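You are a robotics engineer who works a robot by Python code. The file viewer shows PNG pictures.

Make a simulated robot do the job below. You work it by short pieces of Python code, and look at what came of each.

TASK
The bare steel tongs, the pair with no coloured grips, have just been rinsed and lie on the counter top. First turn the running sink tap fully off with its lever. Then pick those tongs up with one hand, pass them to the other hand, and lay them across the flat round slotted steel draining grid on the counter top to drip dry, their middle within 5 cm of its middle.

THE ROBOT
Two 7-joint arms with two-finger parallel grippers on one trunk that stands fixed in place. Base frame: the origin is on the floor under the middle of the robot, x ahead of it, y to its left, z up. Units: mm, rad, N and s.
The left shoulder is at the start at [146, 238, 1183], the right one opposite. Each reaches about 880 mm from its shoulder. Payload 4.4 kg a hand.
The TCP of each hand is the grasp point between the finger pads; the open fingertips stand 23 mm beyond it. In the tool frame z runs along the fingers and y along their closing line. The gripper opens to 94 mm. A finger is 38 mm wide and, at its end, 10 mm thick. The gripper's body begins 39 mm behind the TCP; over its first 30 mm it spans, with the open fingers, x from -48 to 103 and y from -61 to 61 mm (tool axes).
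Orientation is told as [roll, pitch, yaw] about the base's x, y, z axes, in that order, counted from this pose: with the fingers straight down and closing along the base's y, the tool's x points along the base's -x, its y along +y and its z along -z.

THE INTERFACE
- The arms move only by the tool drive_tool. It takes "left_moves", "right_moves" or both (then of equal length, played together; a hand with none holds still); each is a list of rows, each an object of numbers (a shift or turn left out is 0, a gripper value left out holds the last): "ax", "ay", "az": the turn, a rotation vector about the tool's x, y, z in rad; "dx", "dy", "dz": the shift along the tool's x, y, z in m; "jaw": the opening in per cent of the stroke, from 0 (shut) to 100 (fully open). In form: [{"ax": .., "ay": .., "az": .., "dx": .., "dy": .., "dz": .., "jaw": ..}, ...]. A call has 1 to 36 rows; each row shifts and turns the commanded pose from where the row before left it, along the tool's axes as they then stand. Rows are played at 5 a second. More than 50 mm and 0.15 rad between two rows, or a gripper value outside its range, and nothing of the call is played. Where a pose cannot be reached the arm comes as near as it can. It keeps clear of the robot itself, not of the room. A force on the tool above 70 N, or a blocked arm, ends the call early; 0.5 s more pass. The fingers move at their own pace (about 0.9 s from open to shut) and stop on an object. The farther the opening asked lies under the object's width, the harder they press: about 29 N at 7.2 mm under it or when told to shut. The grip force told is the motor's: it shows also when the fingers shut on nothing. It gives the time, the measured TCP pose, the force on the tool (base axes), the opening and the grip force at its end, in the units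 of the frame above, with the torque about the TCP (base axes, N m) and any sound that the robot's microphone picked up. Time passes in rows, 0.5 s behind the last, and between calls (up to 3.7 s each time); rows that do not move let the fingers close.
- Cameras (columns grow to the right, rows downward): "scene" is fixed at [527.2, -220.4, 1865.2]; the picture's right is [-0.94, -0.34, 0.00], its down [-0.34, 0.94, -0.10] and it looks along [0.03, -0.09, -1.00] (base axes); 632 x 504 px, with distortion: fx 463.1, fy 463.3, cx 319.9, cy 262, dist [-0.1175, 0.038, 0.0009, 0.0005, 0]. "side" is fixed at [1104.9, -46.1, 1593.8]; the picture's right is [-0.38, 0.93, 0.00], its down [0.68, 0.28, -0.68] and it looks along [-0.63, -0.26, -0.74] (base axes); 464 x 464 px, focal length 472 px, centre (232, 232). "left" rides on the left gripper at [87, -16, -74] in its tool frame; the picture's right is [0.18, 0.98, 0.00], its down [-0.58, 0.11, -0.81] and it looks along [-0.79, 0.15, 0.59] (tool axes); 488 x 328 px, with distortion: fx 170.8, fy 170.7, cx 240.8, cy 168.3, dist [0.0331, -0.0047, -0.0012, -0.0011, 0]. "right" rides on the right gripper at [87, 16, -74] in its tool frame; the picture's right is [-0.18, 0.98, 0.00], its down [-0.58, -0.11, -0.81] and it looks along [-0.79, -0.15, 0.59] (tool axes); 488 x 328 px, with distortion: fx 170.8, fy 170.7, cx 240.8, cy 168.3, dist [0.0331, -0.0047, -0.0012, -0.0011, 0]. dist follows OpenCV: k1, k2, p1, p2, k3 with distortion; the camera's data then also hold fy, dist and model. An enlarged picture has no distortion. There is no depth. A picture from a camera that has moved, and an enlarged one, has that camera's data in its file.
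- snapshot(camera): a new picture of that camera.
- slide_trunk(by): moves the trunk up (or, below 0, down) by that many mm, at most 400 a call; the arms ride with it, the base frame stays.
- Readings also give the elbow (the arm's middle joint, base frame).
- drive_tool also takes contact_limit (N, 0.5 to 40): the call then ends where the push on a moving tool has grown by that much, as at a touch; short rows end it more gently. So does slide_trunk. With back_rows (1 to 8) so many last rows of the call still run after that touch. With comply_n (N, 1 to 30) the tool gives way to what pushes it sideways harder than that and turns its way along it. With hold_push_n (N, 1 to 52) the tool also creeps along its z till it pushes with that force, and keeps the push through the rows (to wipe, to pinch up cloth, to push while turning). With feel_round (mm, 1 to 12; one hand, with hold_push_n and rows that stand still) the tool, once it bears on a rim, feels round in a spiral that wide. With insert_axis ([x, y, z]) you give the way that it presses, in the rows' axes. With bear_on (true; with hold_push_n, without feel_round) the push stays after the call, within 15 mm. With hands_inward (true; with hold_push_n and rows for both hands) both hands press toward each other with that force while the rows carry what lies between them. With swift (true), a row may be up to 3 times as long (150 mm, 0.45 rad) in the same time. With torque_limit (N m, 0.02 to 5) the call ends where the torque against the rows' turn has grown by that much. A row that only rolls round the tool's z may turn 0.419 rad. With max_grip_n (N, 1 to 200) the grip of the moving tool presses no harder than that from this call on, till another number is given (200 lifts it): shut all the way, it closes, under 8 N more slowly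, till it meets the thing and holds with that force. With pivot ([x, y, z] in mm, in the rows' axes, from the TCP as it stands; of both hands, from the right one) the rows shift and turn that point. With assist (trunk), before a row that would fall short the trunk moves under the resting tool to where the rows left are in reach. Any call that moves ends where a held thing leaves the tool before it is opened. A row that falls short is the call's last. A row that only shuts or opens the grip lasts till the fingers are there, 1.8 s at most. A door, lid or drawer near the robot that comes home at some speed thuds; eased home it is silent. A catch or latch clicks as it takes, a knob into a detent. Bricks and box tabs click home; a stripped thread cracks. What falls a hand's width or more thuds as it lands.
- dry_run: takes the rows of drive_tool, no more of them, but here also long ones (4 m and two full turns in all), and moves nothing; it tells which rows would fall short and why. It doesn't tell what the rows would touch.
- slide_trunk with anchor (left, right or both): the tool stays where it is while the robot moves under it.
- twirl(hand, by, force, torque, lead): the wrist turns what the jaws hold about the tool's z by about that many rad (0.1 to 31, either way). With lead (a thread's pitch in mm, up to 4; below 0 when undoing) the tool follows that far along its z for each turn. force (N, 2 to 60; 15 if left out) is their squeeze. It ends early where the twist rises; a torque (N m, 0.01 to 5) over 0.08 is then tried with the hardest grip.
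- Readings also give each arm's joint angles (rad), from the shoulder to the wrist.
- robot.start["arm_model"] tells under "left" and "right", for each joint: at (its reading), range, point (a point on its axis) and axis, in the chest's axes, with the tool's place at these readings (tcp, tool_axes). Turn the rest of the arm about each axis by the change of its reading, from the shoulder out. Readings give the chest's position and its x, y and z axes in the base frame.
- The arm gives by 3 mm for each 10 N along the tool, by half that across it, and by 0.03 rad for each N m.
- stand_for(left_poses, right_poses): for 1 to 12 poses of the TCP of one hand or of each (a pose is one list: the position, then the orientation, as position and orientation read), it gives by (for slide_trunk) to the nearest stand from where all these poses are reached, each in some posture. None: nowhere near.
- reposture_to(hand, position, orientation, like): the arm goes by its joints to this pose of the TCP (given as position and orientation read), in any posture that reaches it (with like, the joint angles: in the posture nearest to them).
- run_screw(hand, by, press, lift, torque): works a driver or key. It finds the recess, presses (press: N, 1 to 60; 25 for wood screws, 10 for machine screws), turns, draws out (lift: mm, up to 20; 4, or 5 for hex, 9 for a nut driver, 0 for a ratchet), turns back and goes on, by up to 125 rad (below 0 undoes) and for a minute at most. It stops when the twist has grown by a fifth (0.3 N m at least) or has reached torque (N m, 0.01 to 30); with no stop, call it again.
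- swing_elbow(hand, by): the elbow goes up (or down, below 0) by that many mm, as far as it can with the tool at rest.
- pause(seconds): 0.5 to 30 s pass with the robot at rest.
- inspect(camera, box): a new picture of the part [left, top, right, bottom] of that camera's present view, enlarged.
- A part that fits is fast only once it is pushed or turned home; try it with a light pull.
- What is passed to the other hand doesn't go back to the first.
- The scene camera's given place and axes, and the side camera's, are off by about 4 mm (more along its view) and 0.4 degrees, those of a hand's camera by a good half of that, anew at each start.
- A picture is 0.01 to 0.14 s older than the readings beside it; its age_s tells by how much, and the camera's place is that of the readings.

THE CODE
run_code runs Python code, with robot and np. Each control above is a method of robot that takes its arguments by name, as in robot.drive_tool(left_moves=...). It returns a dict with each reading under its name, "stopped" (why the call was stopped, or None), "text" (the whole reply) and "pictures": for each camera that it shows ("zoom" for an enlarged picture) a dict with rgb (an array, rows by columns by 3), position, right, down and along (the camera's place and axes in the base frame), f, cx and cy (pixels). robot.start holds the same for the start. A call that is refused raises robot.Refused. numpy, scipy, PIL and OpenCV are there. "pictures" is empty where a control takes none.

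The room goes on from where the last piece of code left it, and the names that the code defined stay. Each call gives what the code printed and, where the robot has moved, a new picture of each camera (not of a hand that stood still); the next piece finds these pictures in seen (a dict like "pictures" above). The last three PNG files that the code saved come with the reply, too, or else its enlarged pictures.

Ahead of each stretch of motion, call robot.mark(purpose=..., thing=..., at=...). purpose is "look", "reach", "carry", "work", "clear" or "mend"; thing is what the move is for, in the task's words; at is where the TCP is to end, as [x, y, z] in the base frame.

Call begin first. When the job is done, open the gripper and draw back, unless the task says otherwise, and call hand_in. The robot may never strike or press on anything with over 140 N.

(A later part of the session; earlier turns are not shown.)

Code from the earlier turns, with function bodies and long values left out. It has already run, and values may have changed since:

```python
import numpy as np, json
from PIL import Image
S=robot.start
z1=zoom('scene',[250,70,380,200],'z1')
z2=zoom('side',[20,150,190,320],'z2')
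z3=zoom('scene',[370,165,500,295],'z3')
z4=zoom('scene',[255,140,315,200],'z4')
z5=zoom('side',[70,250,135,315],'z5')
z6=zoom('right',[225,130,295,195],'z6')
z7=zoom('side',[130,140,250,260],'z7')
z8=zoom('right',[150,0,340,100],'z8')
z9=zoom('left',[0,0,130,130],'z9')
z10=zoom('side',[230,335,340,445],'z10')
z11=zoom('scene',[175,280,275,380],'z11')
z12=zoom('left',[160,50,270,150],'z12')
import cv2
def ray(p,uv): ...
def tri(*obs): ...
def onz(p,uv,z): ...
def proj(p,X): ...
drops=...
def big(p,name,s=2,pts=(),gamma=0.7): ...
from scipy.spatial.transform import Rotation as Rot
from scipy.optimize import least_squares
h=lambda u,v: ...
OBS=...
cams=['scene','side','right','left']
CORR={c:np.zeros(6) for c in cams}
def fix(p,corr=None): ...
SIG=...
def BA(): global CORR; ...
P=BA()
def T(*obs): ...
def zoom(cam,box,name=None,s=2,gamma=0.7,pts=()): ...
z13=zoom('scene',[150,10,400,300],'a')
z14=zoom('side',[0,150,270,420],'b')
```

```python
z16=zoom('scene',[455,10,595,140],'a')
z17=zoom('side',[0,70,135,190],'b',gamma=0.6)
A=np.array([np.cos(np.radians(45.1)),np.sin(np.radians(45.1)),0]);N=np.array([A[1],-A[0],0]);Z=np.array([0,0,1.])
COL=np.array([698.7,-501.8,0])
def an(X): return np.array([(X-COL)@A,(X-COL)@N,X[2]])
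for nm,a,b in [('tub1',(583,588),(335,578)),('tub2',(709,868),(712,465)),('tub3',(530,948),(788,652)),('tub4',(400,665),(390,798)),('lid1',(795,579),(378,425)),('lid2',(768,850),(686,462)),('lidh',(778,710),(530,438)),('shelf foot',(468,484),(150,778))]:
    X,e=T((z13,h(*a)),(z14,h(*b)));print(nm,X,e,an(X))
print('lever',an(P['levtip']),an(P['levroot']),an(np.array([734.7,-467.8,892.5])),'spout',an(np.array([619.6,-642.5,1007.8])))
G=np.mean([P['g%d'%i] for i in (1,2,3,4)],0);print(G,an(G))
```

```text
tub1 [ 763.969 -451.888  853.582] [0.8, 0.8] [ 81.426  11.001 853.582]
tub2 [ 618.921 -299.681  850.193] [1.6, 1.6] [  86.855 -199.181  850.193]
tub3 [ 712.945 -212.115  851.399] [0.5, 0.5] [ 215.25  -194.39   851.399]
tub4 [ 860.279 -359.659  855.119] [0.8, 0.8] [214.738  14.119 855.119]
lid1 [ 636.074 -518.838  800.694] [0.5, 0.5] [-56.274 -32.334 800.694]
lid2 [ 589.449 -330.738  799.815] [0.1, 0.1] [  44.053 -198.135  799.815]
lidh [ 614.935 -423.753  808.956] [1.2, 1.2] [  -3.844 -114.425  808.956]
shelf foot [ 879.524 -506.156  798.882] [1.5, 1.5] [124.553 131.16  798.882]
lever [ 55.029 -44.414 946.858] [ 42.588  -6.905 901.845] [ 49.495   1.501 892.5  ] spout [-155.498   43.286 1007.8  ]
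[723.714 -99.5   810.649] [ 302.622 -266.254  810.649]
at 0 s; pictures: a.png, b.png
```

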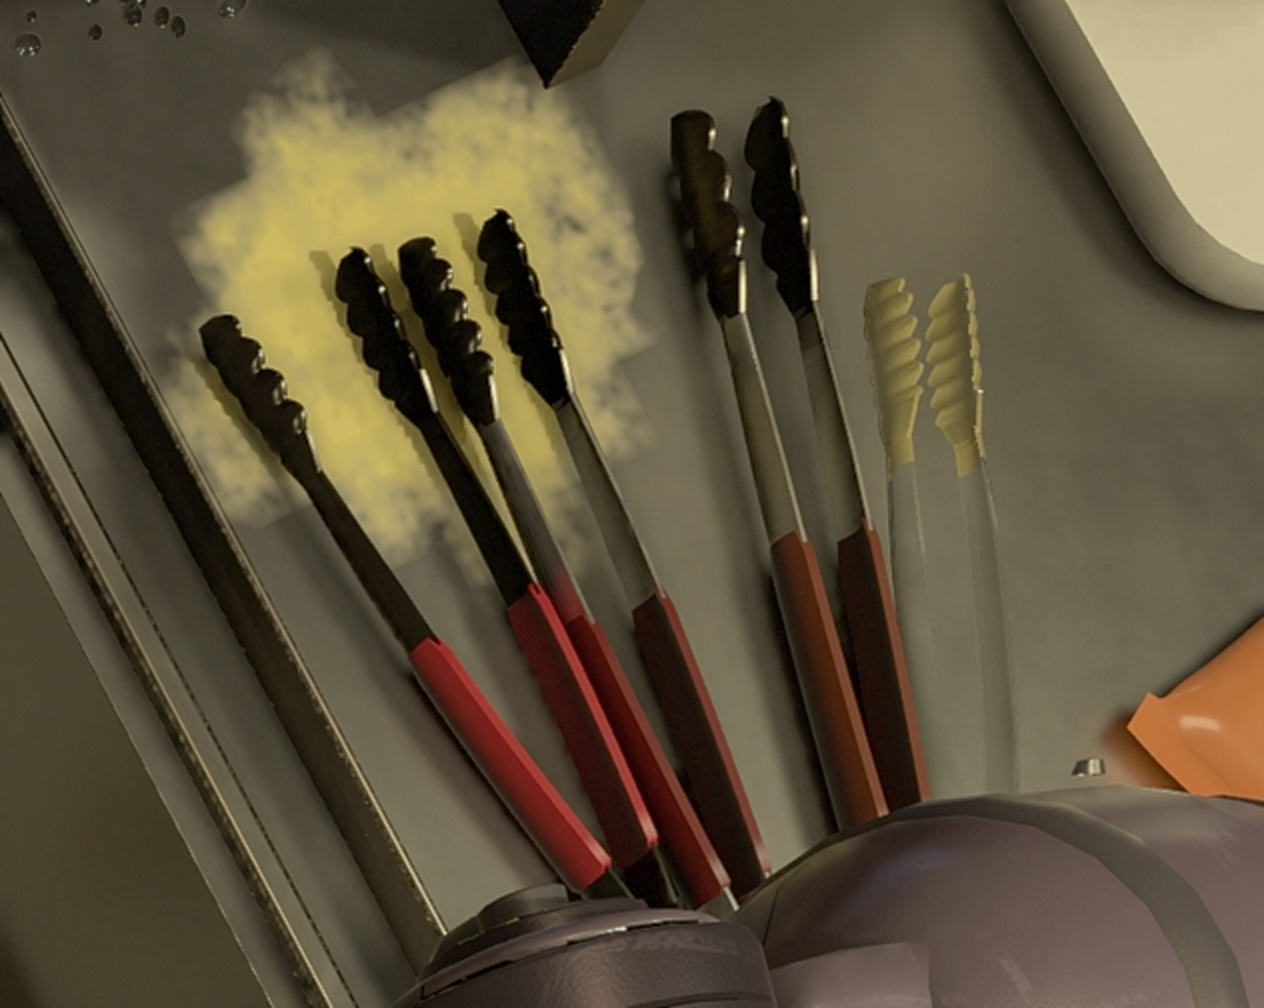

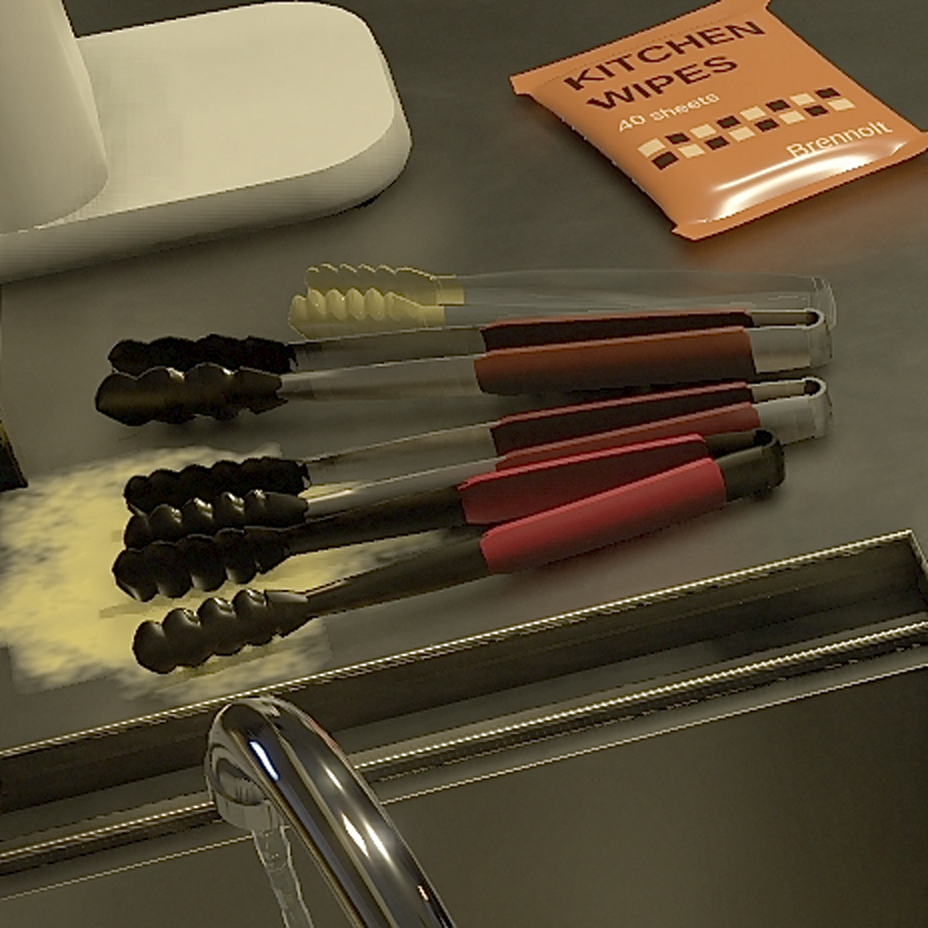

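```python
from scipy.spatial.transform import Slerp
from scipy.interpolate import CubicSpline
R0=np.diag([-1.,1,-1])
def R_of(o): return Rot.from_euler('xyz',o).as_matrix()@R0
def o_of(R): return Rot.from_matrix(R@R0).as_euler('xyz')
def Rxz(x,z):
    z=np.array(z,float);z/=np.linalg.norm(z);x=np.array(x,float);x=x-z*(x@z);x/=np.linalg.norm(x)
    return np.array([x,np.cross(z,x),z]).T
last=S
def pose(hand,r=None):
    r=r or last
    return np.array(r[hand+'_position'],float),R_of(r[hand+'_orientation'])
def rows_of(start,poses,jaws=None):
    p,R=start;out=[]
    for i,(q,Q) in enumerate(poses):
        d=R.T@(q-p)/1000;a=Rot.from_matrix(R.T@Q).as_rotvec()
        row=dict(dx=float(d[0]),dy=float(d[1]),dz=float(d[2]),ax=float(a[0]),ay=float(a[1]),az=float(a[2]))
        if jaws is not None and jaws[i] is not None: row['jaw']=float(jaws[i])
        out.append(row);p,R=q,Q
    return out
def maxstep(rows):
    return max(np.linalg.norm([r['dx'],r['dy'],r['dz']])*1000 for r in rows),max(np.linalg.norm([r['ax'],r['ay'],r['az']]) for r in rows)
def ease(t,a=0.25):
    t=np.clip(t,0,1);v=1/(1-a)
    return np.where(t<a,v*t*t/(2*a),np.where(t>1-a,1-v*(1-t)**2/(2*a),v*(t-a/2)))
def bez(ctrl,s):
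    from math import comb
    n=len(ctrl)-1;u=np.linspace(0,1,400)[:,None]
    C=sum(comb(n,k)*u**k*(1-u)**(n-k)*np.array(ctrl[k],float) for k in range(n+1))
    L=np.r_[0,np.cumsum(np.linalg.norm(np.diff(C,axis=0),axis=1))]
    if L[-1]<1e-9: return np.repeat(C[:1],len(s),0)
    return np.array([np.interp(np.asarray(s)*L[-1],L,C[:,i]) for i in range(3)]).T
def path(ctrl,Ra,Rb,n,rot=(0,1),pos=(0,1)):
    t=np.arange(1,n+1)/n
    Pp=bez(ctrl,ease((t-pos[0])/(pos[1]-pos[0])))
    Rs=Slerp([0,1],Rot.from_matrix([Ra,Rb]))(np.clip(ease((t-rot[0])/(rot[1]-rot[0])),0,1)).as_matrix()
    return list(zip(Pp,Rs))
def W(a,n,z): return COL+a*A+n*N+z*Z
th=np.radians(50)
Rtap=Rxz(-A,np.sin(th)*N-np.cos(th)*Z)
cT=np.array([0,-9.5,22.5])
def tap_pose(phi,r=58,a=55):
    f=np.radians(phi)
    return W(a,-r*np.sin(f)-4.7*np.cos(f),892.5+r*np.cos(f)-4.7*np.sin(f))-Rtap@cT
pre=W(55,-58,930)-Rtap@cT
print(pre,o_of(Rtap))
# tongs outline
q3=fix(z3)
Hh=P['hinge'].copy();U=np.array([-60,-207.4,0]);U/=np.linalg.norm(U);V=np.cross(Z,U)
for nm,pts in [('A',[(296,838),(400,663),(470,553),(560,425),(620,342),(668,275),(797,92)]),('B',[(328,866),(450,722),(550,596),(640,472),(700,388),(738,328),(856,166)])]:
    print(nm,[tuple(np.round([(onz(q3,h(*u),817)-Hh)@U,(onz(q3,h(*u),817)-Hh)@V],1).tolist()) for u in pts])
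Rg=Rxz(U,-Z)
g=Hh+U*112;g[2]=822
RhR=Rxz([-1,0,0],[0,1,0]);RhL=Rxz([-1,0,0],[0,-1,0])
hR=np.array([520,-225,1010.]);hL=hR+RhR@np.array([56,0,30])
Rpl=R_of([0,0,np.radians(18)])
pl=G+Rpl@np.array([23,0,-25.])
L0=pose('left');Rr0=pose('right')
rp=[(pre,Rtap),(tap_pose(-5),Rtap),(W(20,-140,975),Rtap),(g+Z*70,Rg),(g,Rg),(g+Z*70,Rg),(hR,RhR),(hR,RhR),(hR+[0,-90,0],RhR),(hR+[-30,-120,0],RhR),(hR+[-30,-120,0],RhR)]
lp=[L0]*6+[(hL+[0,80,0],RhL),(hL,RhL),(hL,RhL),(pl+Z*60,Rpl),(pl,Rpl)]
r=robot.dry_run(left_moves=rows_of(L0,lp),right_moves=rows_of(Rr0,rp));print(r['text'])
```

```text
[ 679.905 -405.424  937.185] [-0.873  0.     0.787]
A [(10.8, 7.3), (72.2, 12.0), (111.9, 13.9), (159.9, 13.9), (191.4, 13.6), (216.9, 13.4), (286.7, 13.4)]
B [(9.5, -5.2), (66.3, -10.3), (115.1, -13.1), (162.0, -13.8), (193.8, -14.0), (215.8, -13.0), (278.1, -14.1)]
right hand would fall short: row 1, 2, 7, 8, 9, 10, 11 (row 1: joint 1, 2 at its end (1 is at the shoulder); short by 5.0 mm and 0.017 rad; another posture of the arm reaches the last pose; with assist the robot looks for a place from which the rows are in reach)
at 0 s; pictures: scene, side
```

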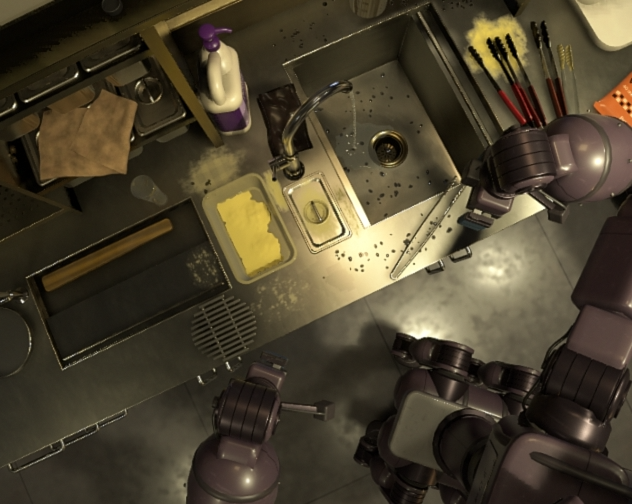

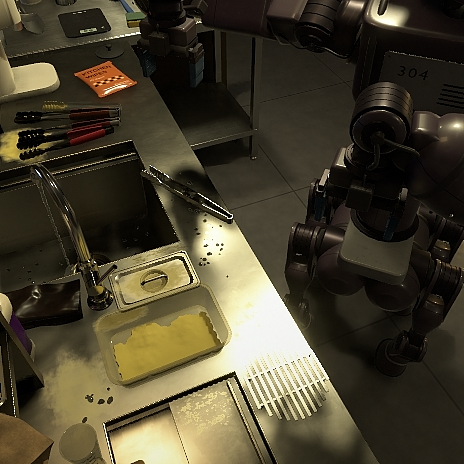

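```python
AM=S['arm_model']
def chest(r=None):
    r=r or last
    return np.array(r['chest position'],float),np.array(r['chest axes'],float).T
def fk(hand,q,ch=None):
    m=AM[hand];cp,cR=ch or chest()
    R=cR.copy();t=cp.copy();pts=[];axs=[]
    for i in range(7):
        a=np.array(m['axis'][i]);a=a/np.linalg.norm(a);p=np.array(m['point'][i])
        pts.append(R@p+t);axs.append(R@a)
        Ri=Rot.from_rotvec(a*(q[i]-m['at'][i])).as_matrix()
        t=t+R@(p-Ri@p);R=R@Ri
    tcp=R@np.array(m['tcp'])+t;Rt=R@np.array(m['tool_axes']).T
    J=np.array([np.r_[np.cross(a,tcp-p)/1000,a*0.3] for p,a in zip(pts,axs)]).T
    return tcp,Rt,np.array(pts),J
for hd in('left','right'):
    t,Rt,pts,J=fk(hd,S[hd+'_joint angles']);print(hd,t,o_of(Rt),pts[3])
def track(hand,q,poses,show=True,sub=25,ch=None):
    q=np.array(q,float);lo,hi=np.array(AM[hand]['range']).T;out=[]
    p0,Ra,_,_=fk(hand,q,ch)
    for p1,Rb in poses:
        sl=Slerp([0,1],Rot.from_matrix([Ra,Rb]));worst=0
        for s in np.linspace(0,1,sub+1)[1:]:
            p=p0+(p1-p0)*s;R=sl(s).as_matrix()
            for it in range(6):
                t,Rt,pts,J=fk(hand,q,ch)
                e=np.r_[(p-t)/1000,0.3*Rot.from_matrix(R@Rt.T).as_rotvec()]
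                if np.linalg.norm(e)<1e-4:break
                for k in range(3):
                    dq=J.T@np.linalg.solve(J@J.T+1e-4*np.eye(6),e)
                    bad=((q<=lo)&(dq<0))|((q>=hi)&(dq>0))
                    if not bad.any():break
                    J[:,bad]=0
                q=np.clip(q+dq,lo,hi)
            worst=max(worst,np.linalg.norm(e)*1000)
        if show:print(' ',np.round(p1),np.round(q,2),'elbow',np.round(pts[3]),'err %.1f'%worst)
        out.append((q.copy(),pts[3],worst));p0,Ra=p1,Rb
    return out
print(np.array(AM['right']['range']).T)
o=track('right',S['right_joint angles'],rp);o=track('left',S['left_joint angles'],lp[5:])
for k in (1,2):
    r=robot.dry_run(right_moves=rows_of(Rr0,rp[:k]));print(r['text'])
print({k:v for k,v in r.items() if k not in('pictures','text')})
```

```text
left [ 571.811  -62.404 1097.24 ] [-0.     0.001 -0.001] [ 517.068  249.344 1116.889]
right [ 346.233 -482.414 1133.666] [-0.001  0.002  0.001] [  63.951 -615.785 1144.775]
[[-1.152 -0.401 -2.566  0.035 -2.862 -2.007 -3.002]
 [ 2.967  2.566  2.566  2.513  2.862  2.007  3.002]]
  [ 680. -405.  937.] [-1.15  2.57  0.91  1.75  0.79 -1.09  0.62] elbow [ 384. -474. 1276.] err 3.3
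  [ 721. -447.  958.] [-1.15  2.57  0.91  1.57  0.87 -0.98  0.47] elbow [ 384. -474. 1277.] err 3.0
  [ 614. -389.  975.] [-1.05  2.44  0.91  2.02  0.77 -1.25  0.66] elbow [ 349. -502. 1300.] err 0.0
  [ 367. -441.  892.] [-1.09  1.84  0.73  2.3   1.36 -0.92 -0.53] elbow [ 149. -604. 1270.] err 0.0
  [ 367. -441.  822.] [-1.15  2.1   0.53  2.19  1.19 -0.61 -0.31] elbow [ 237. -581. 1274.] err 0.1
  [ 367. -441.  892.] [-0.99  1.83  0.64  2.3   1.36 -0.93 -0.54] elbow [ 146. -606. 1265.] err 0.1
  [ 520. -225. 1010.] [-1.15  2.09  1.19  2.2   2.86 -0.54  0.04] elbow [ 242. -574. 1290.] err 179.7
  [ 520. -225. 1010.] [-1.15  2.09  1.19  2.2   2.86 -0.54  0.05] elbow [ 242. -574. 1290.] err 179.7
  [ 520. -315. 1010.] [-1.15  1.91  1.11  2.1   2.86 -0.83 -0.12] elbow [ 180. -595. 1283.] err 182.4
  [ 490. -345. 1010.] [-1.15  1.8   1.05  2.11  2.86 -0.94 -0.21] elbow [ 138. -604. 1276.] err 182.1
  [ 490. -345. 1010.] [-1.15  1.8   1.05  2.11  2.86 -0.94 -0.21] elbow [ 138. -604. 1276.] err 172.8
  [ 572.  -63. 1098.] [ 1.6   0.42 -0.82  1.69  1.4  -2.01  1.5 ] elbow [ 517.  250. 1118.] err 0.1
  [ 464. -115. 1010.] [ 0.65  0.26 -0.61  2.1   1.32 -0.79  0.94] elbow [298. 296. 834.] err 0.0
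  [ 464. -195. 1010.] [ 0.73  0.1  -0.69  1.95  1.17 -0.75  0.98] elbow [314. 229. 838.] err 0.0
  [ 464. -195. 1010.] [ 0.73  0.1  -0.69  1.95  1.17 -0.75  0.98] elbow [314. 229. 838.] err 0.0
  [ 702. -107.  896.] [ 1.47  0.15 -0.88  0.98  0.98 -1.67  1.3 ] elbow [ 488.  166. 1041.] err 0.0
  [ 702. -107.  836.] [ 1.42  0.1  -0.92  0.87  0.95 -1.56  1.25] elbow [ 476.  156. 1020.] err 0.0
right hand would fall short: row 1 (row 1: joint 1, 2 at its end (1 is at the shoulder); short by 5.0 mm and 0.017 rad; another posture of the arm reaches the last pose; with assist the robot looks for a place from which the rows are in reach)
right hand would fall short: row 1, 2 (row 1: joint 1, 2 at its end (1 is at the shoulder); short by 5.0 mm and 0.017 rad; another posture of the arm reaches the last pose; with assist the robot looks for a place from which the rows are in reach)
{'stopped': None, 'right hand would fall short': 'row 1, 2 (row 1: joint 1, 2 at its end (1 is at the shoulder); short by 5.0 mm and 0.017 rad; another posture of the arm reaches the last pose; with assist the robot looks for a place from which the rows are in reach)'}
at 0 s; pictures: scene, side
```

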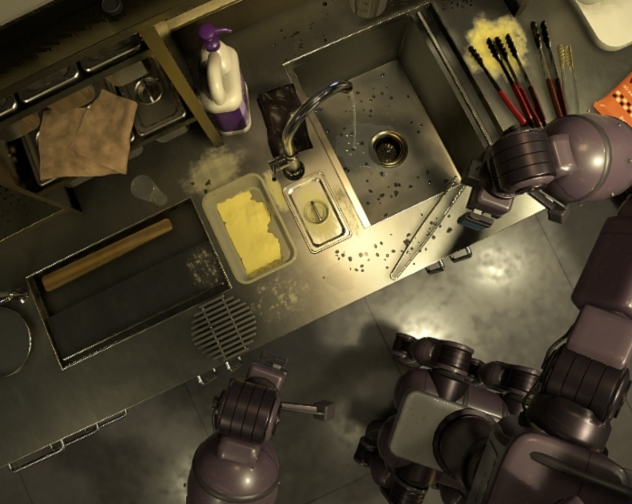

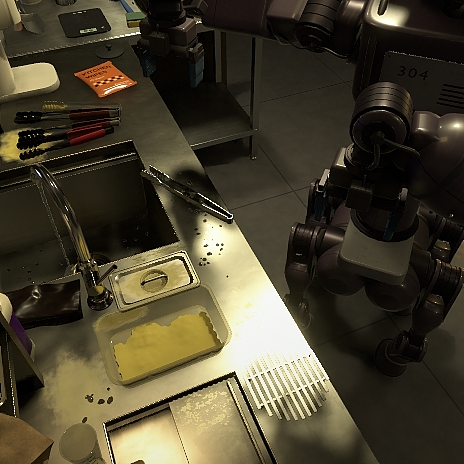

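```python
def ik(hand,p,R,q0,fixed=None,ch=None,n=80):
    q=np.array(q0,float);lo,hi=np.array(AM[hand]['range']).T
    for it in range(n):
        t,Rt,pts,J=fk(hand,q,ch)
        e=np.r_[(p-t)/1000,0.3*Rot.from_matrix(R@Rt.T).as_rotvec()]
        if np.linalg.norm(e)<1e-5:break
        if fixed is not None:J[:,fixed]=0
        dq=J.T@np.linalg.solve(J@J.T+1e-4*np.eye(6),e);dq*=min(1,0.3/np.abs(dq).max())
        q=np.clip(q+dq,lo,hi)
    return q,pts,np.linalg.norm(e)*1000
q0=np.array(S['right_joint angles'])
via=W(30,-150,985)
for j1 in (-0.3,0,0.3,0.6,0.9,1.2):
    qq=np.array([j1,0.8,0.5,2.0,1.2,-1.3,0.3])
    q,pts,e=ik('right',via,Rtap,qq,fixed=0)
    print(j1,np.round(q,2),np.round(pts[3]),round(e,1),'dist',np.linalg.norm(q-q0).round(2))
    if e<1 and j1 in(0.3,0.9): track('right',q,rp)
```

```text
-0.3 [-0.3   2.57 -0.13  2.2   1.04 -0.48  1.18] [ 292. -454. 1427.] 166.6 dist 2.5
0 [ 0.    1.73  0.13  2.3   0.88 -1.66  0.48] [ 195. -582. 1316.] 233.7 dist 1.48
0.3 [ 0.3   0.95 -0.09  2.25  0.2  -1.99 -0.25] [ 183. -477.  877.] 163.4 dist 2.3
0.6 [ 0.6   0.69 -0.1   2.14 -0.03 -1.91 -0.55] [ 289. -456.  900.] 0.0 dist 2.74
0.9 [ 0.9  -0.35  0.72  2.15 -0.75 -1.41 -1.62] [327. -95. 880.] 0.0 dist 4.05
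  [ 680. -405.  937.] [ 0.93 -0.24  0.78  1.88 -0.7  -1.26 -1.51] elbow [ 349. -132.  879.] err 0.0
  [ 721. -447.  958.] [ 1.02 -0.1   0.83  1.72 -0.67 -1.27 -1.51] elbow [ 390. -173.  899.] err 0.0
  [ 614. -389.  975.] [ 0.88 -0.32  0.74  2.14 -0.71 -1.4  -1.63] elbow [ 326. -105.  875.] err 0.0
  [ 367. -441.  892.] [ 1.16 -0.25  1.58  2.39 -0.95 -2.01 -3.  ] elbow [ 391. -119.  920.] err 4.7
  [ 367. -441.  822.] [ 1.09 -0.32  1.68  2.29 -0.78 -1.87 -2.92] elbow [ 364. -104.  902.] err 3.4
  [ 367. -441.  892.] [ 1.16 -0.25  1.58  2.39 -0.95 -2.01 -3.  ] elbow [ 391. -119.  920.] err 4.7
  [ 520. -225. 1010.] [ 2.33  0.3   2.57  2.13 -1.78 -2.01 -1.65] elbow [ 486. -178. 1344.] err 124.6
  [ 520. -225. 1010.] [ 2.33  0.3   2.57  2.13 -1.78 -2.01 -1.65] elbow [ 486. -178. 1344.] err 124.6
  [ 520. -315. 1010.] [ 2.28  0.51  2.57  2.02 -1.92 -2.01 -1.68] elbow [ 491. -259. 1343.] err 123.1
  [ 490. -345. 1010.] [ 2.26  0.61  2.57  2.03 -2.03 -2.01 -1.75] elbow [ 487. -297. 1341.] err 95.8
  [ 490. -345. 1010.] [ 2.26  0.61  2.57  2.03 -2.03 -2.01 -1.75] elbow [ 487. -297. 1341.] err 79.2
1.2 [ 1.2  -0.4   1.11  2.18 -0.83 -1.19 -1.86] [379. -59. 945.] 80.8 dist 4.37
at 0 s; pictures: none, as the robot has not moved
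```

```python
def family(hand,p,R,q,step=0.03,every=8,nmax=200):
    lo,hi=np.array(AM[hand]['range']).T
    q,pts,e=ik(hand,p,R,q)
    if e>1: print('  no ik',e);return []
    res=[]
    for sgn in(-1,1):
        qq=q.copy();prev=None;part=[]
        for k in range(nmax):
            t,Rt,pts,J=fk(hand,qq);n=np.linalg.svd(J)[2][-1]
            n=n*sgn if prev is None else n*np.sign(n@prev)
            prev=n;q2=qq+step*n
            end=(q2<lo).any() or (q2>hi).any()
            if k%every==0 or end: part.append((qq.copy(),pts[3]))
            if end:break
            qq,_,_=ik(hand,p,R,q2,n=3)
        res=part[::-1] if sgn<0 else res+part[1:]
    for qq,el in res: print('  ',np.round(qq,2),np.round(el))
    return res
for nm,(p,R),qs in [('via',(via,Rtap),[0.6,0.69,-0.1,2.14,-0.03,-1.91,-0.55]),('tapend',rp[1],[0.6,0.69,-0.1,2.14,-0.03,-1.91,-0.55]),('grasp',rp[4],[-1.15,2.1,0.53,2.19,1.19,-0.61,-0.31]),('hand',rp[6],[0.6,0.69,-0.1,2.,-1.3,-1,-0.5])]:
    print(nm);family('right',p,R,qs,every=12)
```

```text
via
   [ 0.96 -0.4   0.8   2.16 -0.78 -1.36 -1.68] [332. -74. 895.]
   [ 0.83 -0.27  0.61  2.15 -0.72 -1.48 -1.54] [ 319. -125.  862.]
   [ 0.72 -0.09  0.44  2.15 -0.62 -1.62 -1.37] [ 307. -191.  838.]
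   [ 0.65  0.1   0.28  2.14 -0.5  -1.74 -1.19] [ 297. -262.  830.]
   [ 0.61  0.3   0.15  2.14 -0.36 -1.83 -0.98] [ 291. -334.  838.]
   [ 0.59  0.5   0.03  2.14 -0.2  -1.89 -0.77] [ 288. -399.  863.]
   [ 0.6   0.69 -0.1   2.14 -0.03 -1.91 -0.55] [ 289. -457.  900.]
   [ 0.63  0.88 -0.24  2.14  0.14 -1.9  -0.34] [ 294. -503.  948.]
   [ 0.7   1.06 -0.4   2.14  0.29 -1.86 -0.13] [ 301. -538. 1004.]
   [ 0.82  1.21 -0.59  2.15  0.42 -1.79  0.05] [ 311. -558. 1062.]
   [ 0.98  1.33 -0.83  2.16  0.52 -1.72  0.2 ] [ 321. -566. 1114.]
   [ 1.17  1.4  -1.08  2.17  0.58 -1.65  0.31] [ 331. -566. 1159.]
   [ 1.38  1.44 -1.34  2.17  0.63 -1.58  0.41] [ 340. -560. 1196.]
   [ 1.59  1.45 -1.61  2.17  0.66 -1.52  0.5 ] [ 350. -551. 1229.]
   [ 1.81  1.43 -1.87  2.17  0.69 -1.45  0.58] [ 359. -538. 1262.]
   [ 2.02  1.38 -2.13  2.16  0.72 -1.37  0.68] [ 371. -519. 1296.]
   [ 2.2   1.3  -2.38  2.16  0.75 -1.27  0.79] [ 384. -490. 1332.]
   [ 2.32  1.2  -2.56  2.15  0.77 -1.18  0.89] [ 396. -460. 1361.]
tapend
   [ 2.17  0.04  2.53  1.72 -0.56 -0.32 -2.98] [ 494. -106. 1255.]
   [ 2.11 -0.03  2.42  1.72 -0.71 -0.39 -2.74] [ 491.  -88. 1226.]
   [ 2.01 -0.13  2.25  1.72 -0.82 -0.49 -2.49] [ 485.  -70. 1184.]
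   [ 1.87 -0.21  2.05  1.73 -0.87 -0.61 -2.28] [ 475.  -59. 1134.]
   [ 1.71 -0.27  1.82  1.73 -0.88 -0.74 -2.11] [ 461.  -58. 1081.]
   [ 1.54 -0.29  1.58  1.73 -0.86 -0.87 -1.96] [ 446.  -69. 1030.]
   [ 1.36 -0.27  1.33  1.73 -0.82 -1.   -1.82] [429. -90. 982.]
   [ 1.19 -0.21  1.09  1.73 -0.76 -1.13 -1.68] [ 411. -122.  939.]
   [ 1.04 -0.11  0.86  1.72 -0.68 -1.25 -1.53] [ 393. -166.  903.]
   [ 0.92  0.02  0.65  1.72 -0.57 -1.36 -1.37] [ 374. -220.  878.]
   [ 0.82  0.18  0.45  1.71 -0.44 -1.46 -1.19] [ 357. -281.  867.]
   [ 0.76  0.35  0.27  1.71 -0.3  -1.53 -1.  ] [ 344. -344.  872.]
   [ 0.73  0.54  0.1   1.71 -0.14 -1.58 -0.81] [ 334. -403.  892.]
   [ 0.73  0.72 -0.08  1.71  0.02 -1.59 -0.61] [ 329. -456.  927.]
   [ 0.76  0.9  -0.26  1.71  0.18 -1.57 -0.42] [ 329. -499.  972.]
   [ 0.83  1.06 -0.47  1.71  0.32 -1.52 -0.24] [ 333. -528. 1023.]
   [ 0.95  1.19 -0.71  1.72  0.44 -1.46 -0.08] [ 340. -545. 1074.]
   [ 1.11  1.28 -0.96  1.72  0.53 -1.39  0.05] [ 349. -550. 1120.]
   [ 1.29  1.34 -1.23  1.73  0.6  -1.32  0.16] [ 359. -548. 1160.]
   [ 1.48  1.36 -1.5   1.73  0.65 -1.26  0.26] [ 370. -540. 1196.]
   [ 1.68  1.35 -1.77  1.73  0.7  -1.18  0.36] [ 381. -528. 1230.]
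   [ 1.87  1.31 -2.04  1.73  0.74 -1.1   0.46] [ 394. -510. 1263.]
   [ 2.04  1.24 -2.31  1.72  0.79 -1.    0.57] [ 409. -484. 1295.]
   [ 2.18  1.13 -2.56  1.71  0.83 -0.89  0.71] [ 427. -447. 1327.]
grasp
   [-0.85  2.56 -0.03  2.21  0.63 -0.17  0.52] [ 357. -479. 1329.]
   [-0.85  2.55 -0.02  2.21  0.68 -0.18  0.46] [ 354. -482. 1328.]
   [-0.85  2.48  0.02  2.21  0.91 -0.24  0.19] [ 337. -501. 1325.]
   [-0.87  2.36  0.11  2.21  1.09 -0.35 -0.05] [ 306. -530. 1314.]
   [-0.96  2.2   0.28  2.2   1.18 -0.5  -0.23] [ 266. -563. 1293.]
   [-1.15  2.1   0.53  2.19  1.19 -0.61 -0.31] [ 237. -581. 1274.]
hand
   [ 2.08  1.34 -2.56  2.   -2.34 -1.13 -1.18] [ 376. -513. 1300.]
   [ 1.93  1.43 -2.34  2.01 -2.46 -1.05 -1.07] [ 354. -538. 1275.]
   [ 1.74  1.5  -2.09  2.02 -2.57 -0.98 -0.97] [ 335. -557. 1249.]
   [ 1.54  1.53 -1.84  2.02 -2.67 -0.93 -0.87] [ 319. -570. 1226.]
   [ 1.33  1.54 -1.58  2.02 -2.76 -0.9  -0.77] [ 305. -579. 1203.]
   [ 1.13  1.53 -1.32  2.02 -2.86 -0.87 -0.67] [ 291. -586. 1179.]
at 0 s; pictures: none, as the robot has not moved
```

```python
for like in ([0.7,1.06,-0.4,2.14,0.29,-1.86,-0.13],[0.82,1.21,-0.59,2.15,0.42,-1.79,0.05]):
    qv,pts,e=ik('right',via,Rtap,like);print('via',qv,pts[3])
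    track('right',qv,rp[:9])
    print(' joint line')
    for s in np.linspace(0,1,11):
        t,Rt,pts,_=fk('right',q0+(qv-q0)*s);print('  ',np.round(t),np.round(an(t)),np.round(o_of(Rt),2),np.round(pts[3]))
# Cartesian ways
for c1 in ([345,-483,1000],[420,-520,1000],[450,-480,950],[500,-560,1050],[500,-500,1134]):
  for rot in((0,1),(0,0.5),(0.4,1)):
    pp=path([Rr0[0],c1,via,pre],Rr0[1],Rtap,16,rot=rot)
    o=track('right',q0,pp,show=False,sub=4);print(c1,rot,np.round(o[-1][0],2),np.round(o[-1][1]),round(max(x[2] for x in o),1))
```

```text
via [ 0.704  1.057 -0.399  2.145  0.291 -1.856 -0.131] [ 301.314 -537.803 1004.511]
  [ 680. -405.  937.] [ 0.74  1.01 -0.46  1.87  0.24 -1.63 -0.18] elbow [ 316. -523.  994.] err 0.0
  [ 721. -447.  958.] [ 0.81  1.03 -0.43  1.71  0.3  -1.53 -0.27] elbow [ 332. -524. 1013.] err 0.0
  [ 614. -389.  975.] [ 0.67  1.08 -0.39  2.13  0.29 -1.8  -0.13] elbow [ 290. -545. 1007.] err 0.0
  [ 367. -441.  892.] [-0.28  1.28  0.27  2.34  1.22 -1.53 -0.71] elbow [  62. -606. 1081.] err 0.0
  [ 367. -441.  822.] [-0.22  1.21  0.06  2.25  1.06 -1.44 -0.74] elbow [  62. -595. 1046.] err 0.0
  [ 367. -441.  892.] [-0.28  1.28  0.27  2.34  1.22 -1.52 -0.71] elbow [  63. -606. 1081.] err 0.0
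  [ 520. -225. 1010.] [ 0.37  0.82 -0.02  1.99  2.29 -1.15  0.38] elbow [ 210. -508.  912.] err 0.0
  [ 520. -225. 1010.] [ 0.37  0.82 -0.02  1.99  2.29 -1.15  0.38] elbow [ 210. -508.  912.] err 0.0
  [ 520. -315. 1010.] [ 0.3   0.89  0.13  1.86  2.42 -1.35  0.3 ] elbow [ 187. -530.  930.] err 0.0
 joint line
   [ 346. -482. 1134.] [-235. -263. 1134.] [-0.  0.  0.] [  64. -616. 1145.]
   [ 369. -493. 1108.] [-227. -239. 1108.] [-0.04 -0.04  0.03] [  77. -615. 1121.]
   [ 393. -500. 1083.] [-214. -218. 1083.] [-0.1  -0.07  0.06] [  93. -613. 1099.]
   [ 419. -502. 1058.] [-197. -198. 1058.] [-0.16 -0.09  0.12] [ 112. -609. 1078.]
   [ 446. -499. 1036.] [-176. -181. 1036.] [-0.23 -0.11  0.18] [ 134. -604. 1059.]
   [ 474. -490. 1017.] [-150. -167. 1017.] [-0.31 -0.12  0.26] [ 158. -597. 1042.]
   [ 503. -477. 1001.] [-120. -156. 1001.] [-0.4  -0.12  0.36] [ 184. -589. 1028.]
   [ 532. -458.  989.] [ -87. -149.  989.] [-0.5  -0.11  0.46] [ 212. -578. 1017.]
   [ 561. -435.  983.] [ -50. -145.  983.] [-0.62 -0.09  0.57] [ 242. -566. 1009.]
   [ 588. -407.  981.] [ -11. -145.  981.] [-0.74 -0.05  0.68] [ 271. -553. 1005.]
   [ 614. -375.  985.] [  30. -150.  985.] [-0.87 -0.    0.79] [ 301. -538. 1005.]
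via [ 0.817  1.21  -0.594  2.151  0.419 -1.792  0.049] [ 310.841 -558.107 1061.599]
  [ 680. -405.  937.] [ 0.85  1.14 -0.65  1.88  0.35 -1.59 -0.02] elbow [ 327. -542. 1043.] err 0.0
  [ 721. -447.  958.] [ 0.91  1.15 -0.63  1.72  0.41 -1.48 -0.13] elbow [ 338. -541. 1058.] err 0.0
  [ 614. -389.  975.] [ 0.78  1.24 -0.59  2.14  0.42 -1.74  0.05] elbow [ 300. -565. 1065.] err 0.0
  [ 367. -441.  892.] [-0.01  2.07 -0.45  2.36  1.4  -0.7  -0.47] elbow [ 194. -579. 1321.] err 0.0
  [ 367. -441.  822.] [ 0.    1.72 -0.45  2.26  1.18 -0.93 -0.48] elbow [ 160. -617. 1200.] err 0.0
  [ 367. -441.  892.] [-0.02  2.08 -0.44  2.36  1.4  -0.7  -0.47] elbow [ 195. -579. 1322.] err 0.1
  [ 520. -225. 1010.] [ 0.45  1.17 -0.33  2.    2.69 -0.92  0.03] elbow [ 227. -573. 1014.] err 0.0
  [ 520. -225. 1010.] [ 0.45  1.17 -0.33  2.    2.69 -0.92  0.03] elbow [ 227. -573. 1014.] err 0.0
  [ 520. -315. 1010.] [ 0.31  1.24 -0.18  1.86  2.8  -1.15 -0.05] elbow [ 193. -591. 1038.] err 0.0
 joint line
   [ 346. -482. 1134.] [-235. -263. 1134.] [-0.  0.  0.] [  64. -616. 1145.]
   [ 372. -488. 1108.] [-221. -241. 1108.] [-0.04 -0.03  0.03] [  82. -616. 1125.]
   [ 399. -490. 1083.] [-203. -221. 1083.] [-0.09 -0.06  0.07] [ 102. -615. 1107.]
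   [ 427. -487. 1059.] [-182. -203. 1059.] [-0.15 -0.08  0.12] [ 124. -612. 1091.]
   [ 455. -481. 1038.] [-158. -188. 1038.] [-0.22 -0.09  0.19] [ 149. -609. 1077.]
   [ 483. -471. 1019.] [-130. -175. 1019.] [-0.3  -0.1   0.27] [ 174. -603. 1067.]
   [ 511. -457. 1005.] [-101. -165. 1005.] [-0.39 -0.11  0.36] [ 201. -597. 1059.]
   [ 539. -440.  994.] [ -69. -157.  994.] [-0.5  -0.1   0.46] [ 229. -589. 1055.]
   [ 565. -421.  987.] [ -37. -152.  987.] [-0.62 -0.08  0.56] [ 257. -580. 1054.]
   [ 590. -399.  984.] [  -3. -150.  984.] [-0.74 -0.05  0.68] [ 284. -569. 1056.]
   [ 614. -375.  985.] [  30. -150.  985.] [-0.87 -0.    0.79] [ 311. -558. 1062.]
[345, -483, 1000] (0, 1) [-1.15  2.57  0.91  1.75  0.79 -1.09  0.62] [ 384. -474. 1276.] 3.3
[345, -483, 1000] (0, 0.5) [-1.15  2.57  0.91  1.75  0.79 -1.09  0.62] [ 384. -474. 1276.] 3.4
[345, -483, 1000] (0.4, 1) [-1.15  2.57  0.91  1.75  0.79 -1.09  0.62] [ 384. -474. 1276.] 3.3
[420, -520, 1000] (0, 1) [-1.15  2.57  0.91  1.75  0.79 -1.09  0.62] [ 384. -474. 1276.] 3.3
[420, -520, 1000] (0, 0.5) [-1.15  2.57  0.91  1.75  0.79 -1.09  0.62] [ 384. -474. 1276.] 3.3
[420, -520, 1000] (0.4, 1) [-1.15  2.57  0.91  1.75  0.79 -1.09  0.62] [ 384. -474. 1276.] 3.3
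[450, -480, 950] (0, 1) [-1.15  2.57  0.91  1.75  0.79 -1.09  0.62] [ 384. -474. 1276.] 3.3
[450, -480, 950] (0, 0.5) [-1.15  2.57  0.91  1.75  0.79 -1.09  0.62] [ 384. -474. 1276.] 3.3
[450, -480, 950] (0.4, 1) [-1.15  2.57  0.91  1.75  0.79 -1.09  0.62] [ 384. -474. 1276.] 3.3
[500, -560, 1050] (0, 1) [-1.15  2.57  0.91  1.75  0.79 -1.09  0.62] [ 384. -474. 1276.] 3.3
[500, -560, 1050] (0, 0.5) [-1.15  2.57  0.91  1.75  0.79 -1.09  0.62] [ 384. -474. 1276.] 3.3
[500, -560, 1050] (0.4, 1) [-1.15  2.57  0.91  1.75  0.79 -1.09  0.62] [ 384. -474. 1276.] 3.3
[500, -500, 1134] (0, 1) [-1.15  2.57  0.91  1.75  0.79 -1.09  0.62] [ 384. -474. 1276.] 3.3
[500, -500, 1134] (0, 0.5) [-1.15  2.57  0.91  1.75  0.79 -1.09  0.62] [ 384. -474. 1276.] 3.3
[500, -500, 1134] (0.4, 1) [-1.15  2.57  0.91  1.75  0.79 -1.09  0.62] [ 384. -474. 1276.] 3.3
at 0 s; pictures: none, as the robot has not moved
```

```python
def show(r):
    global last
    last=r
    print('t',r['time_s'],'stopped',r['stopped'])
    for hd in('left','right'):
        print(' ',hd,r[hd+'_position'],r[hd+'_orientation'],'F',r[hd+'_contact_force'],'T',r[hd+'_ft_torque'],'w',r[hd+'_width'],'gf',r[hd+'_gripper_force'],'\n    q',r[hd+'_joint angles'],'el',r[hd+'_elbow'])
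    print({k:v for k,v in r.items() if k not in S or k in('chest position',)})
    return r
via=W(25,-160,995)
qv,pts,e=ik('right',via,Rtap,[0.73,1.1,-0.45,2.14,0.32,-1.84,-0.08]);print(qv,pts[3],e)
robot.mark(purpose='reach',thing='sink tap lever',at=[float(x) for x in pre])
r=show(robot.reposture_to(hand='right',position=[float(x) for x in via],orientation=[float(x) for x in o_of(Rtap)],like=[float(x) for x in qv]))
if r['stopped'] is None and np.linalg.norm(pose('right')[0]-via)<8:
    st=pose('right')
    pp=path([st[0],W(55,-125,968),pre],st[1],Rtap,7)
    rows=rows_of(st,pp,[0]*7);print(maxstep(rows))
    r=show(robot.drive_tool(right_moves=rows))
    tipP=P['levtip'];cc=[pose('right')[0]+pose('right')[1]@np.array([x,-10,23]) for x in(-19,19)]
    za=zoom('scene',[250,130,340,220],'a',pts=[tipP]+cc);zb=zoom('side',[60,215,170,325],'b',pts=[tipP]+cc);zc=zoom('right',[130,60,330,230],'c',pts=[tipP]+cc)
```

```text
[ 0.727  1.11  -0.431  2.188  0.344 -1.877 -0.075] [ 302.297 -546.742 1022.771] 0.0006814342442939435
t 3.7 stopped None
  left [571.7, -62.7, 1097.5] [0.0, 0.0, -0.001] F [-0.1, 0.0, 0.1] T [-0.01, -0.02, -0.03] w 94.2 gf 0.1 
    q [1.597, 0.419, -0.82, 1.686, 1.393, -2.009, 1.494] el [517.1, 248.8, 1114.5]
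  right [602.8, -370.8, 995.0] [-0.873, 0.005, 0.784] F [0.8, 0.2, 0.4] T [0.0, 0.02, -0.03] w 94.0 gf 0.0 
    q [0.728, 1.1, -0.433, 2.182, 0.335, -1.883, -0.08] el [300.6, -543.9, 1019.4]
{'chest position': [100.9, 0.2, 1173.0]}
(np.float64(19.793204927845405), np.float64(0.001126690892414569))
t 5.6 stopped None
  left [571.7, -62.8, 1097.6] [0.0, 0.0, -0.001] F [-0.2, 0.0, -0.5] T [-0.01, -0.01, 0.0] w 94.2 gf 0.1 
    q [1.597, 0.419, -0.82, 1.686, 1.393, -2.009, 1.494] el [517.1, 248.8, 1114.5]
  right [681.4, -407.2, 937.6] [-0.876, -0.003, 0.787] F [-0.1, 0.1, 0.2] T [0.01, 0.02, 0.01] w 0.2 gf 22.2 
    q [0.766, 1.031, -0.501, 1.862, 0.262, -1.62, -0.143] el [316.3, -529.4, 1004.7]
{"right joints allow a turn about the tool's z of": [3.665, -3.491], 'chest position': [100.8, 0.2, 1173.0]}
at 6 s; pictures: scene, right, side, a.png, b.png, c.png
```

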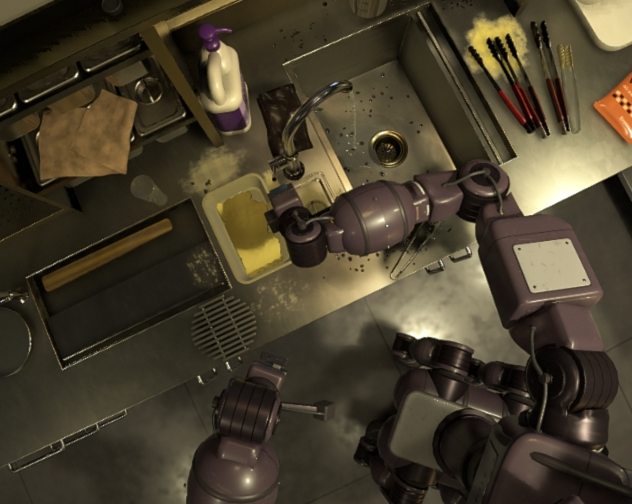

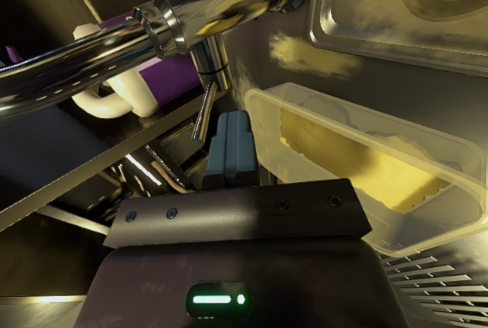

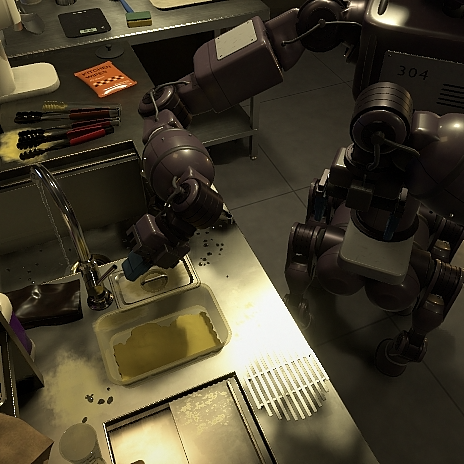

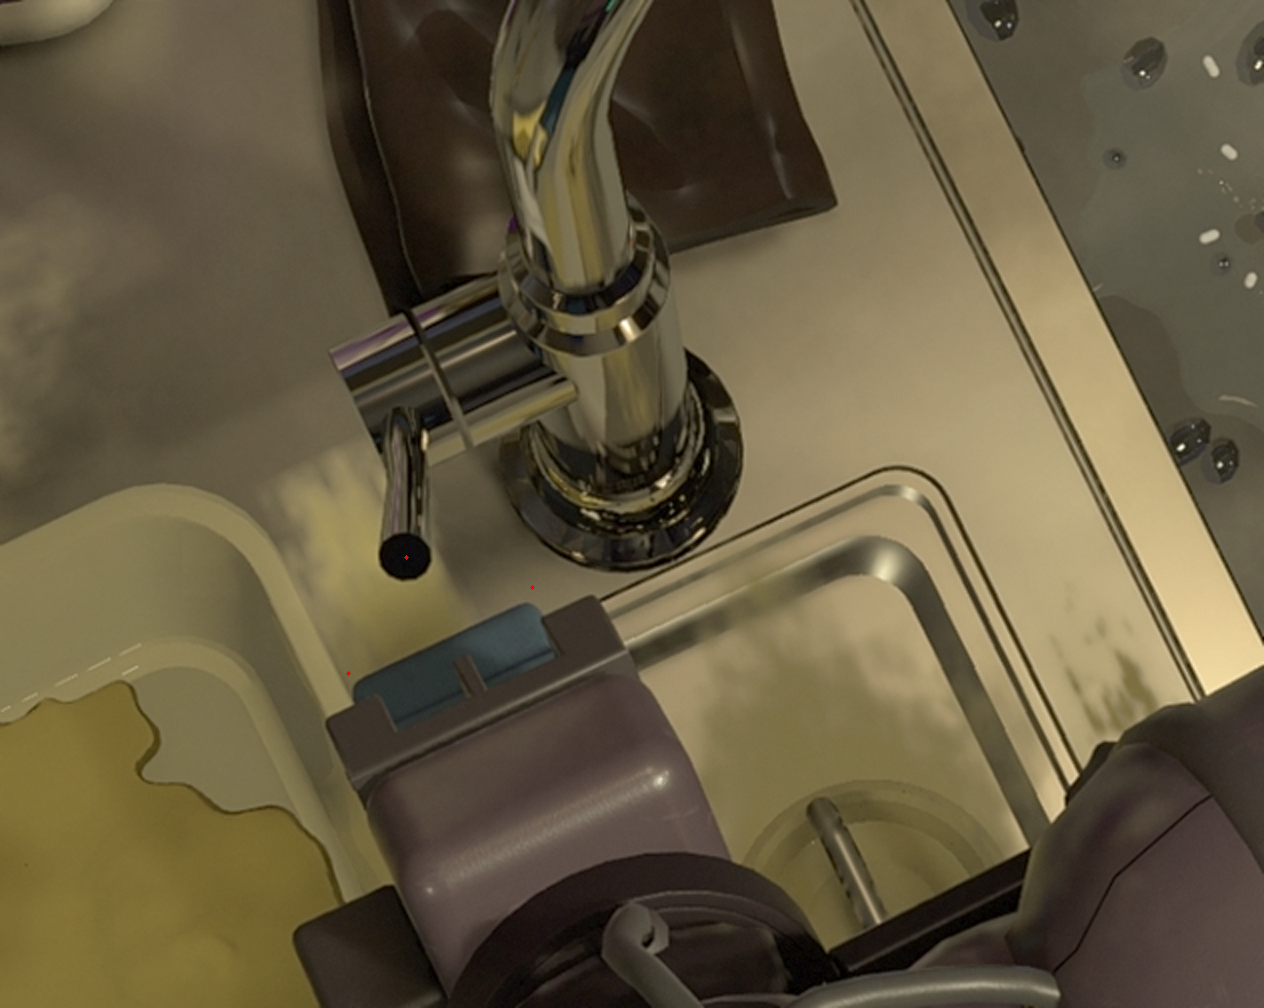

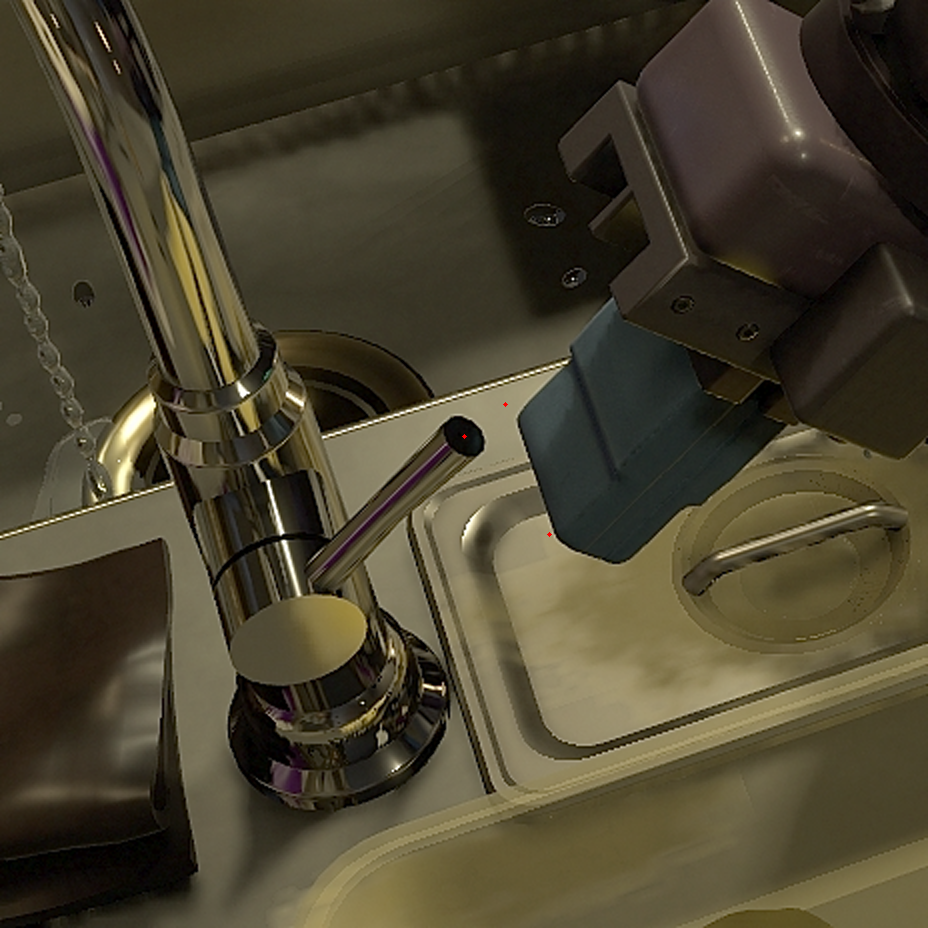

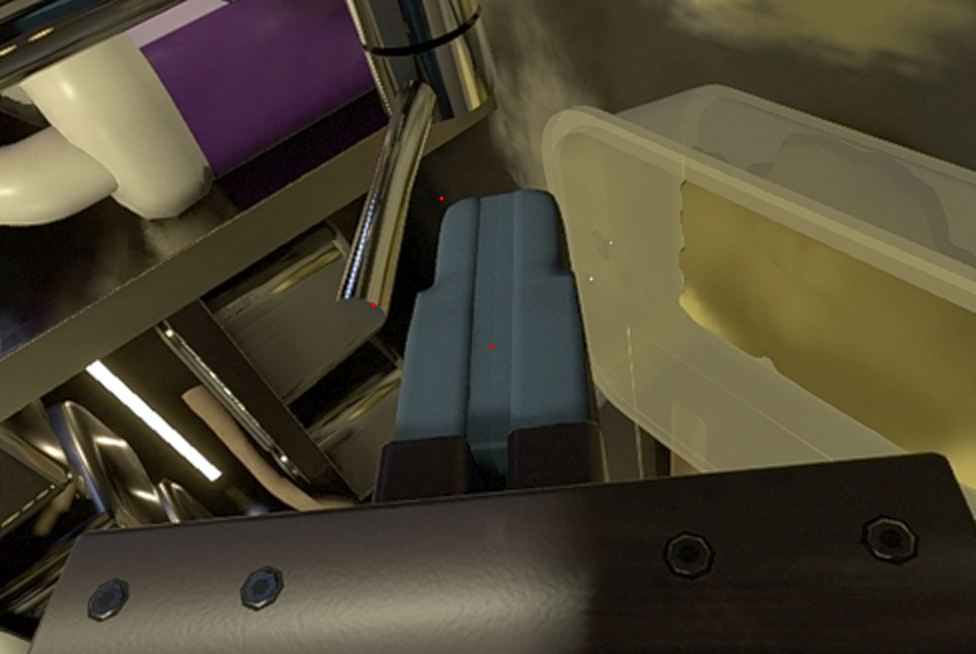

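```python
st=pose('right')
phis=[45,38,31,24,17,11,6,2,-1,-3,-5,-7,-9,-11,-13]
pp=[(tap_pose(f,r=59 if f<40 else 62),Rtap) for f in phis]
rows=rows_of(st,pp);print(maxstep(rows))
robot.mark(purpose='work',thing='sink tap lever',at=[float(x) for x in tap_pose(-6,59)])
r=show(robot.drive_tool(right_moves=rows,contact_limit=12));print(r['text'][:300])
c=an(pose('right')[0]+pose('right')[1]@cT);print(c)
za=zoom('scene',[250,70,390,210],'a');zb=zoom('side',[10,150,180,320],'b');zc=zoom('right',[130,60,330,230],'c')
```

```text
(np.float64(8.914007204037143), np.float64(0.004488511702794012))
t 9.6 stopped stopped in row 14 (right hand): the force on the tool changed by as much as was asked; the commanded pose now lies on the row's line, as far along as the tool got
  left [571.2, -62.5, 1097.4] [0.0, 0.0, -0.001] F [-0.4, 0.8, -0.1] T [-0.03, -0.04, -0.07] w 94.2 gf 0.1 
    q [1.597, 0.419, -0.822, 1.686, 1.393, -2.009, 1.494] el [517.1, 248.8, 1114.5]
  right [719.0, -441.9, 960.2] [-0.869, -0.001, 0.786] F [-4.9, 3.0, 0.8] T [0.0, 0.04, -0.05] w 0.2 gf 23.0 
    q [0.831, 1.052, -0.469, 1.719, 0.321, -1.536, -0.236] el [332.2, -527.1, 1027.4]
{"right joints allow a turn about the tool's z of": [3.84, -3.316], 'chest position': [99.1, 0.5, 1173.3], 'stopped in row 14 (right hand)': "the force on the tool changed by as much as was asked; the commanded pose now lies on the row's line, as far along as the tool got"}
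time_s: 9.6
left_position: [571.2, -62.5, 1097.4]
left_orientation: [0.0, 0.0, -0.001]
left_contact_force: [-0.4, 0.8, -0.1]
left_ft_torque: [-0.03, -0.04, -0.07]
left_width: 94.2
left_gripper_force: 0.1
left_joint angles: [1.597, 0.419, -0.822, 1.686, 1.393, -2.009, 1.494]
left_elbow: [517.1, 248.8
[ 56.739  -4.586 952.929]
at 10 s; pictures: scene, right, side, a.png, b.png, c.png
```

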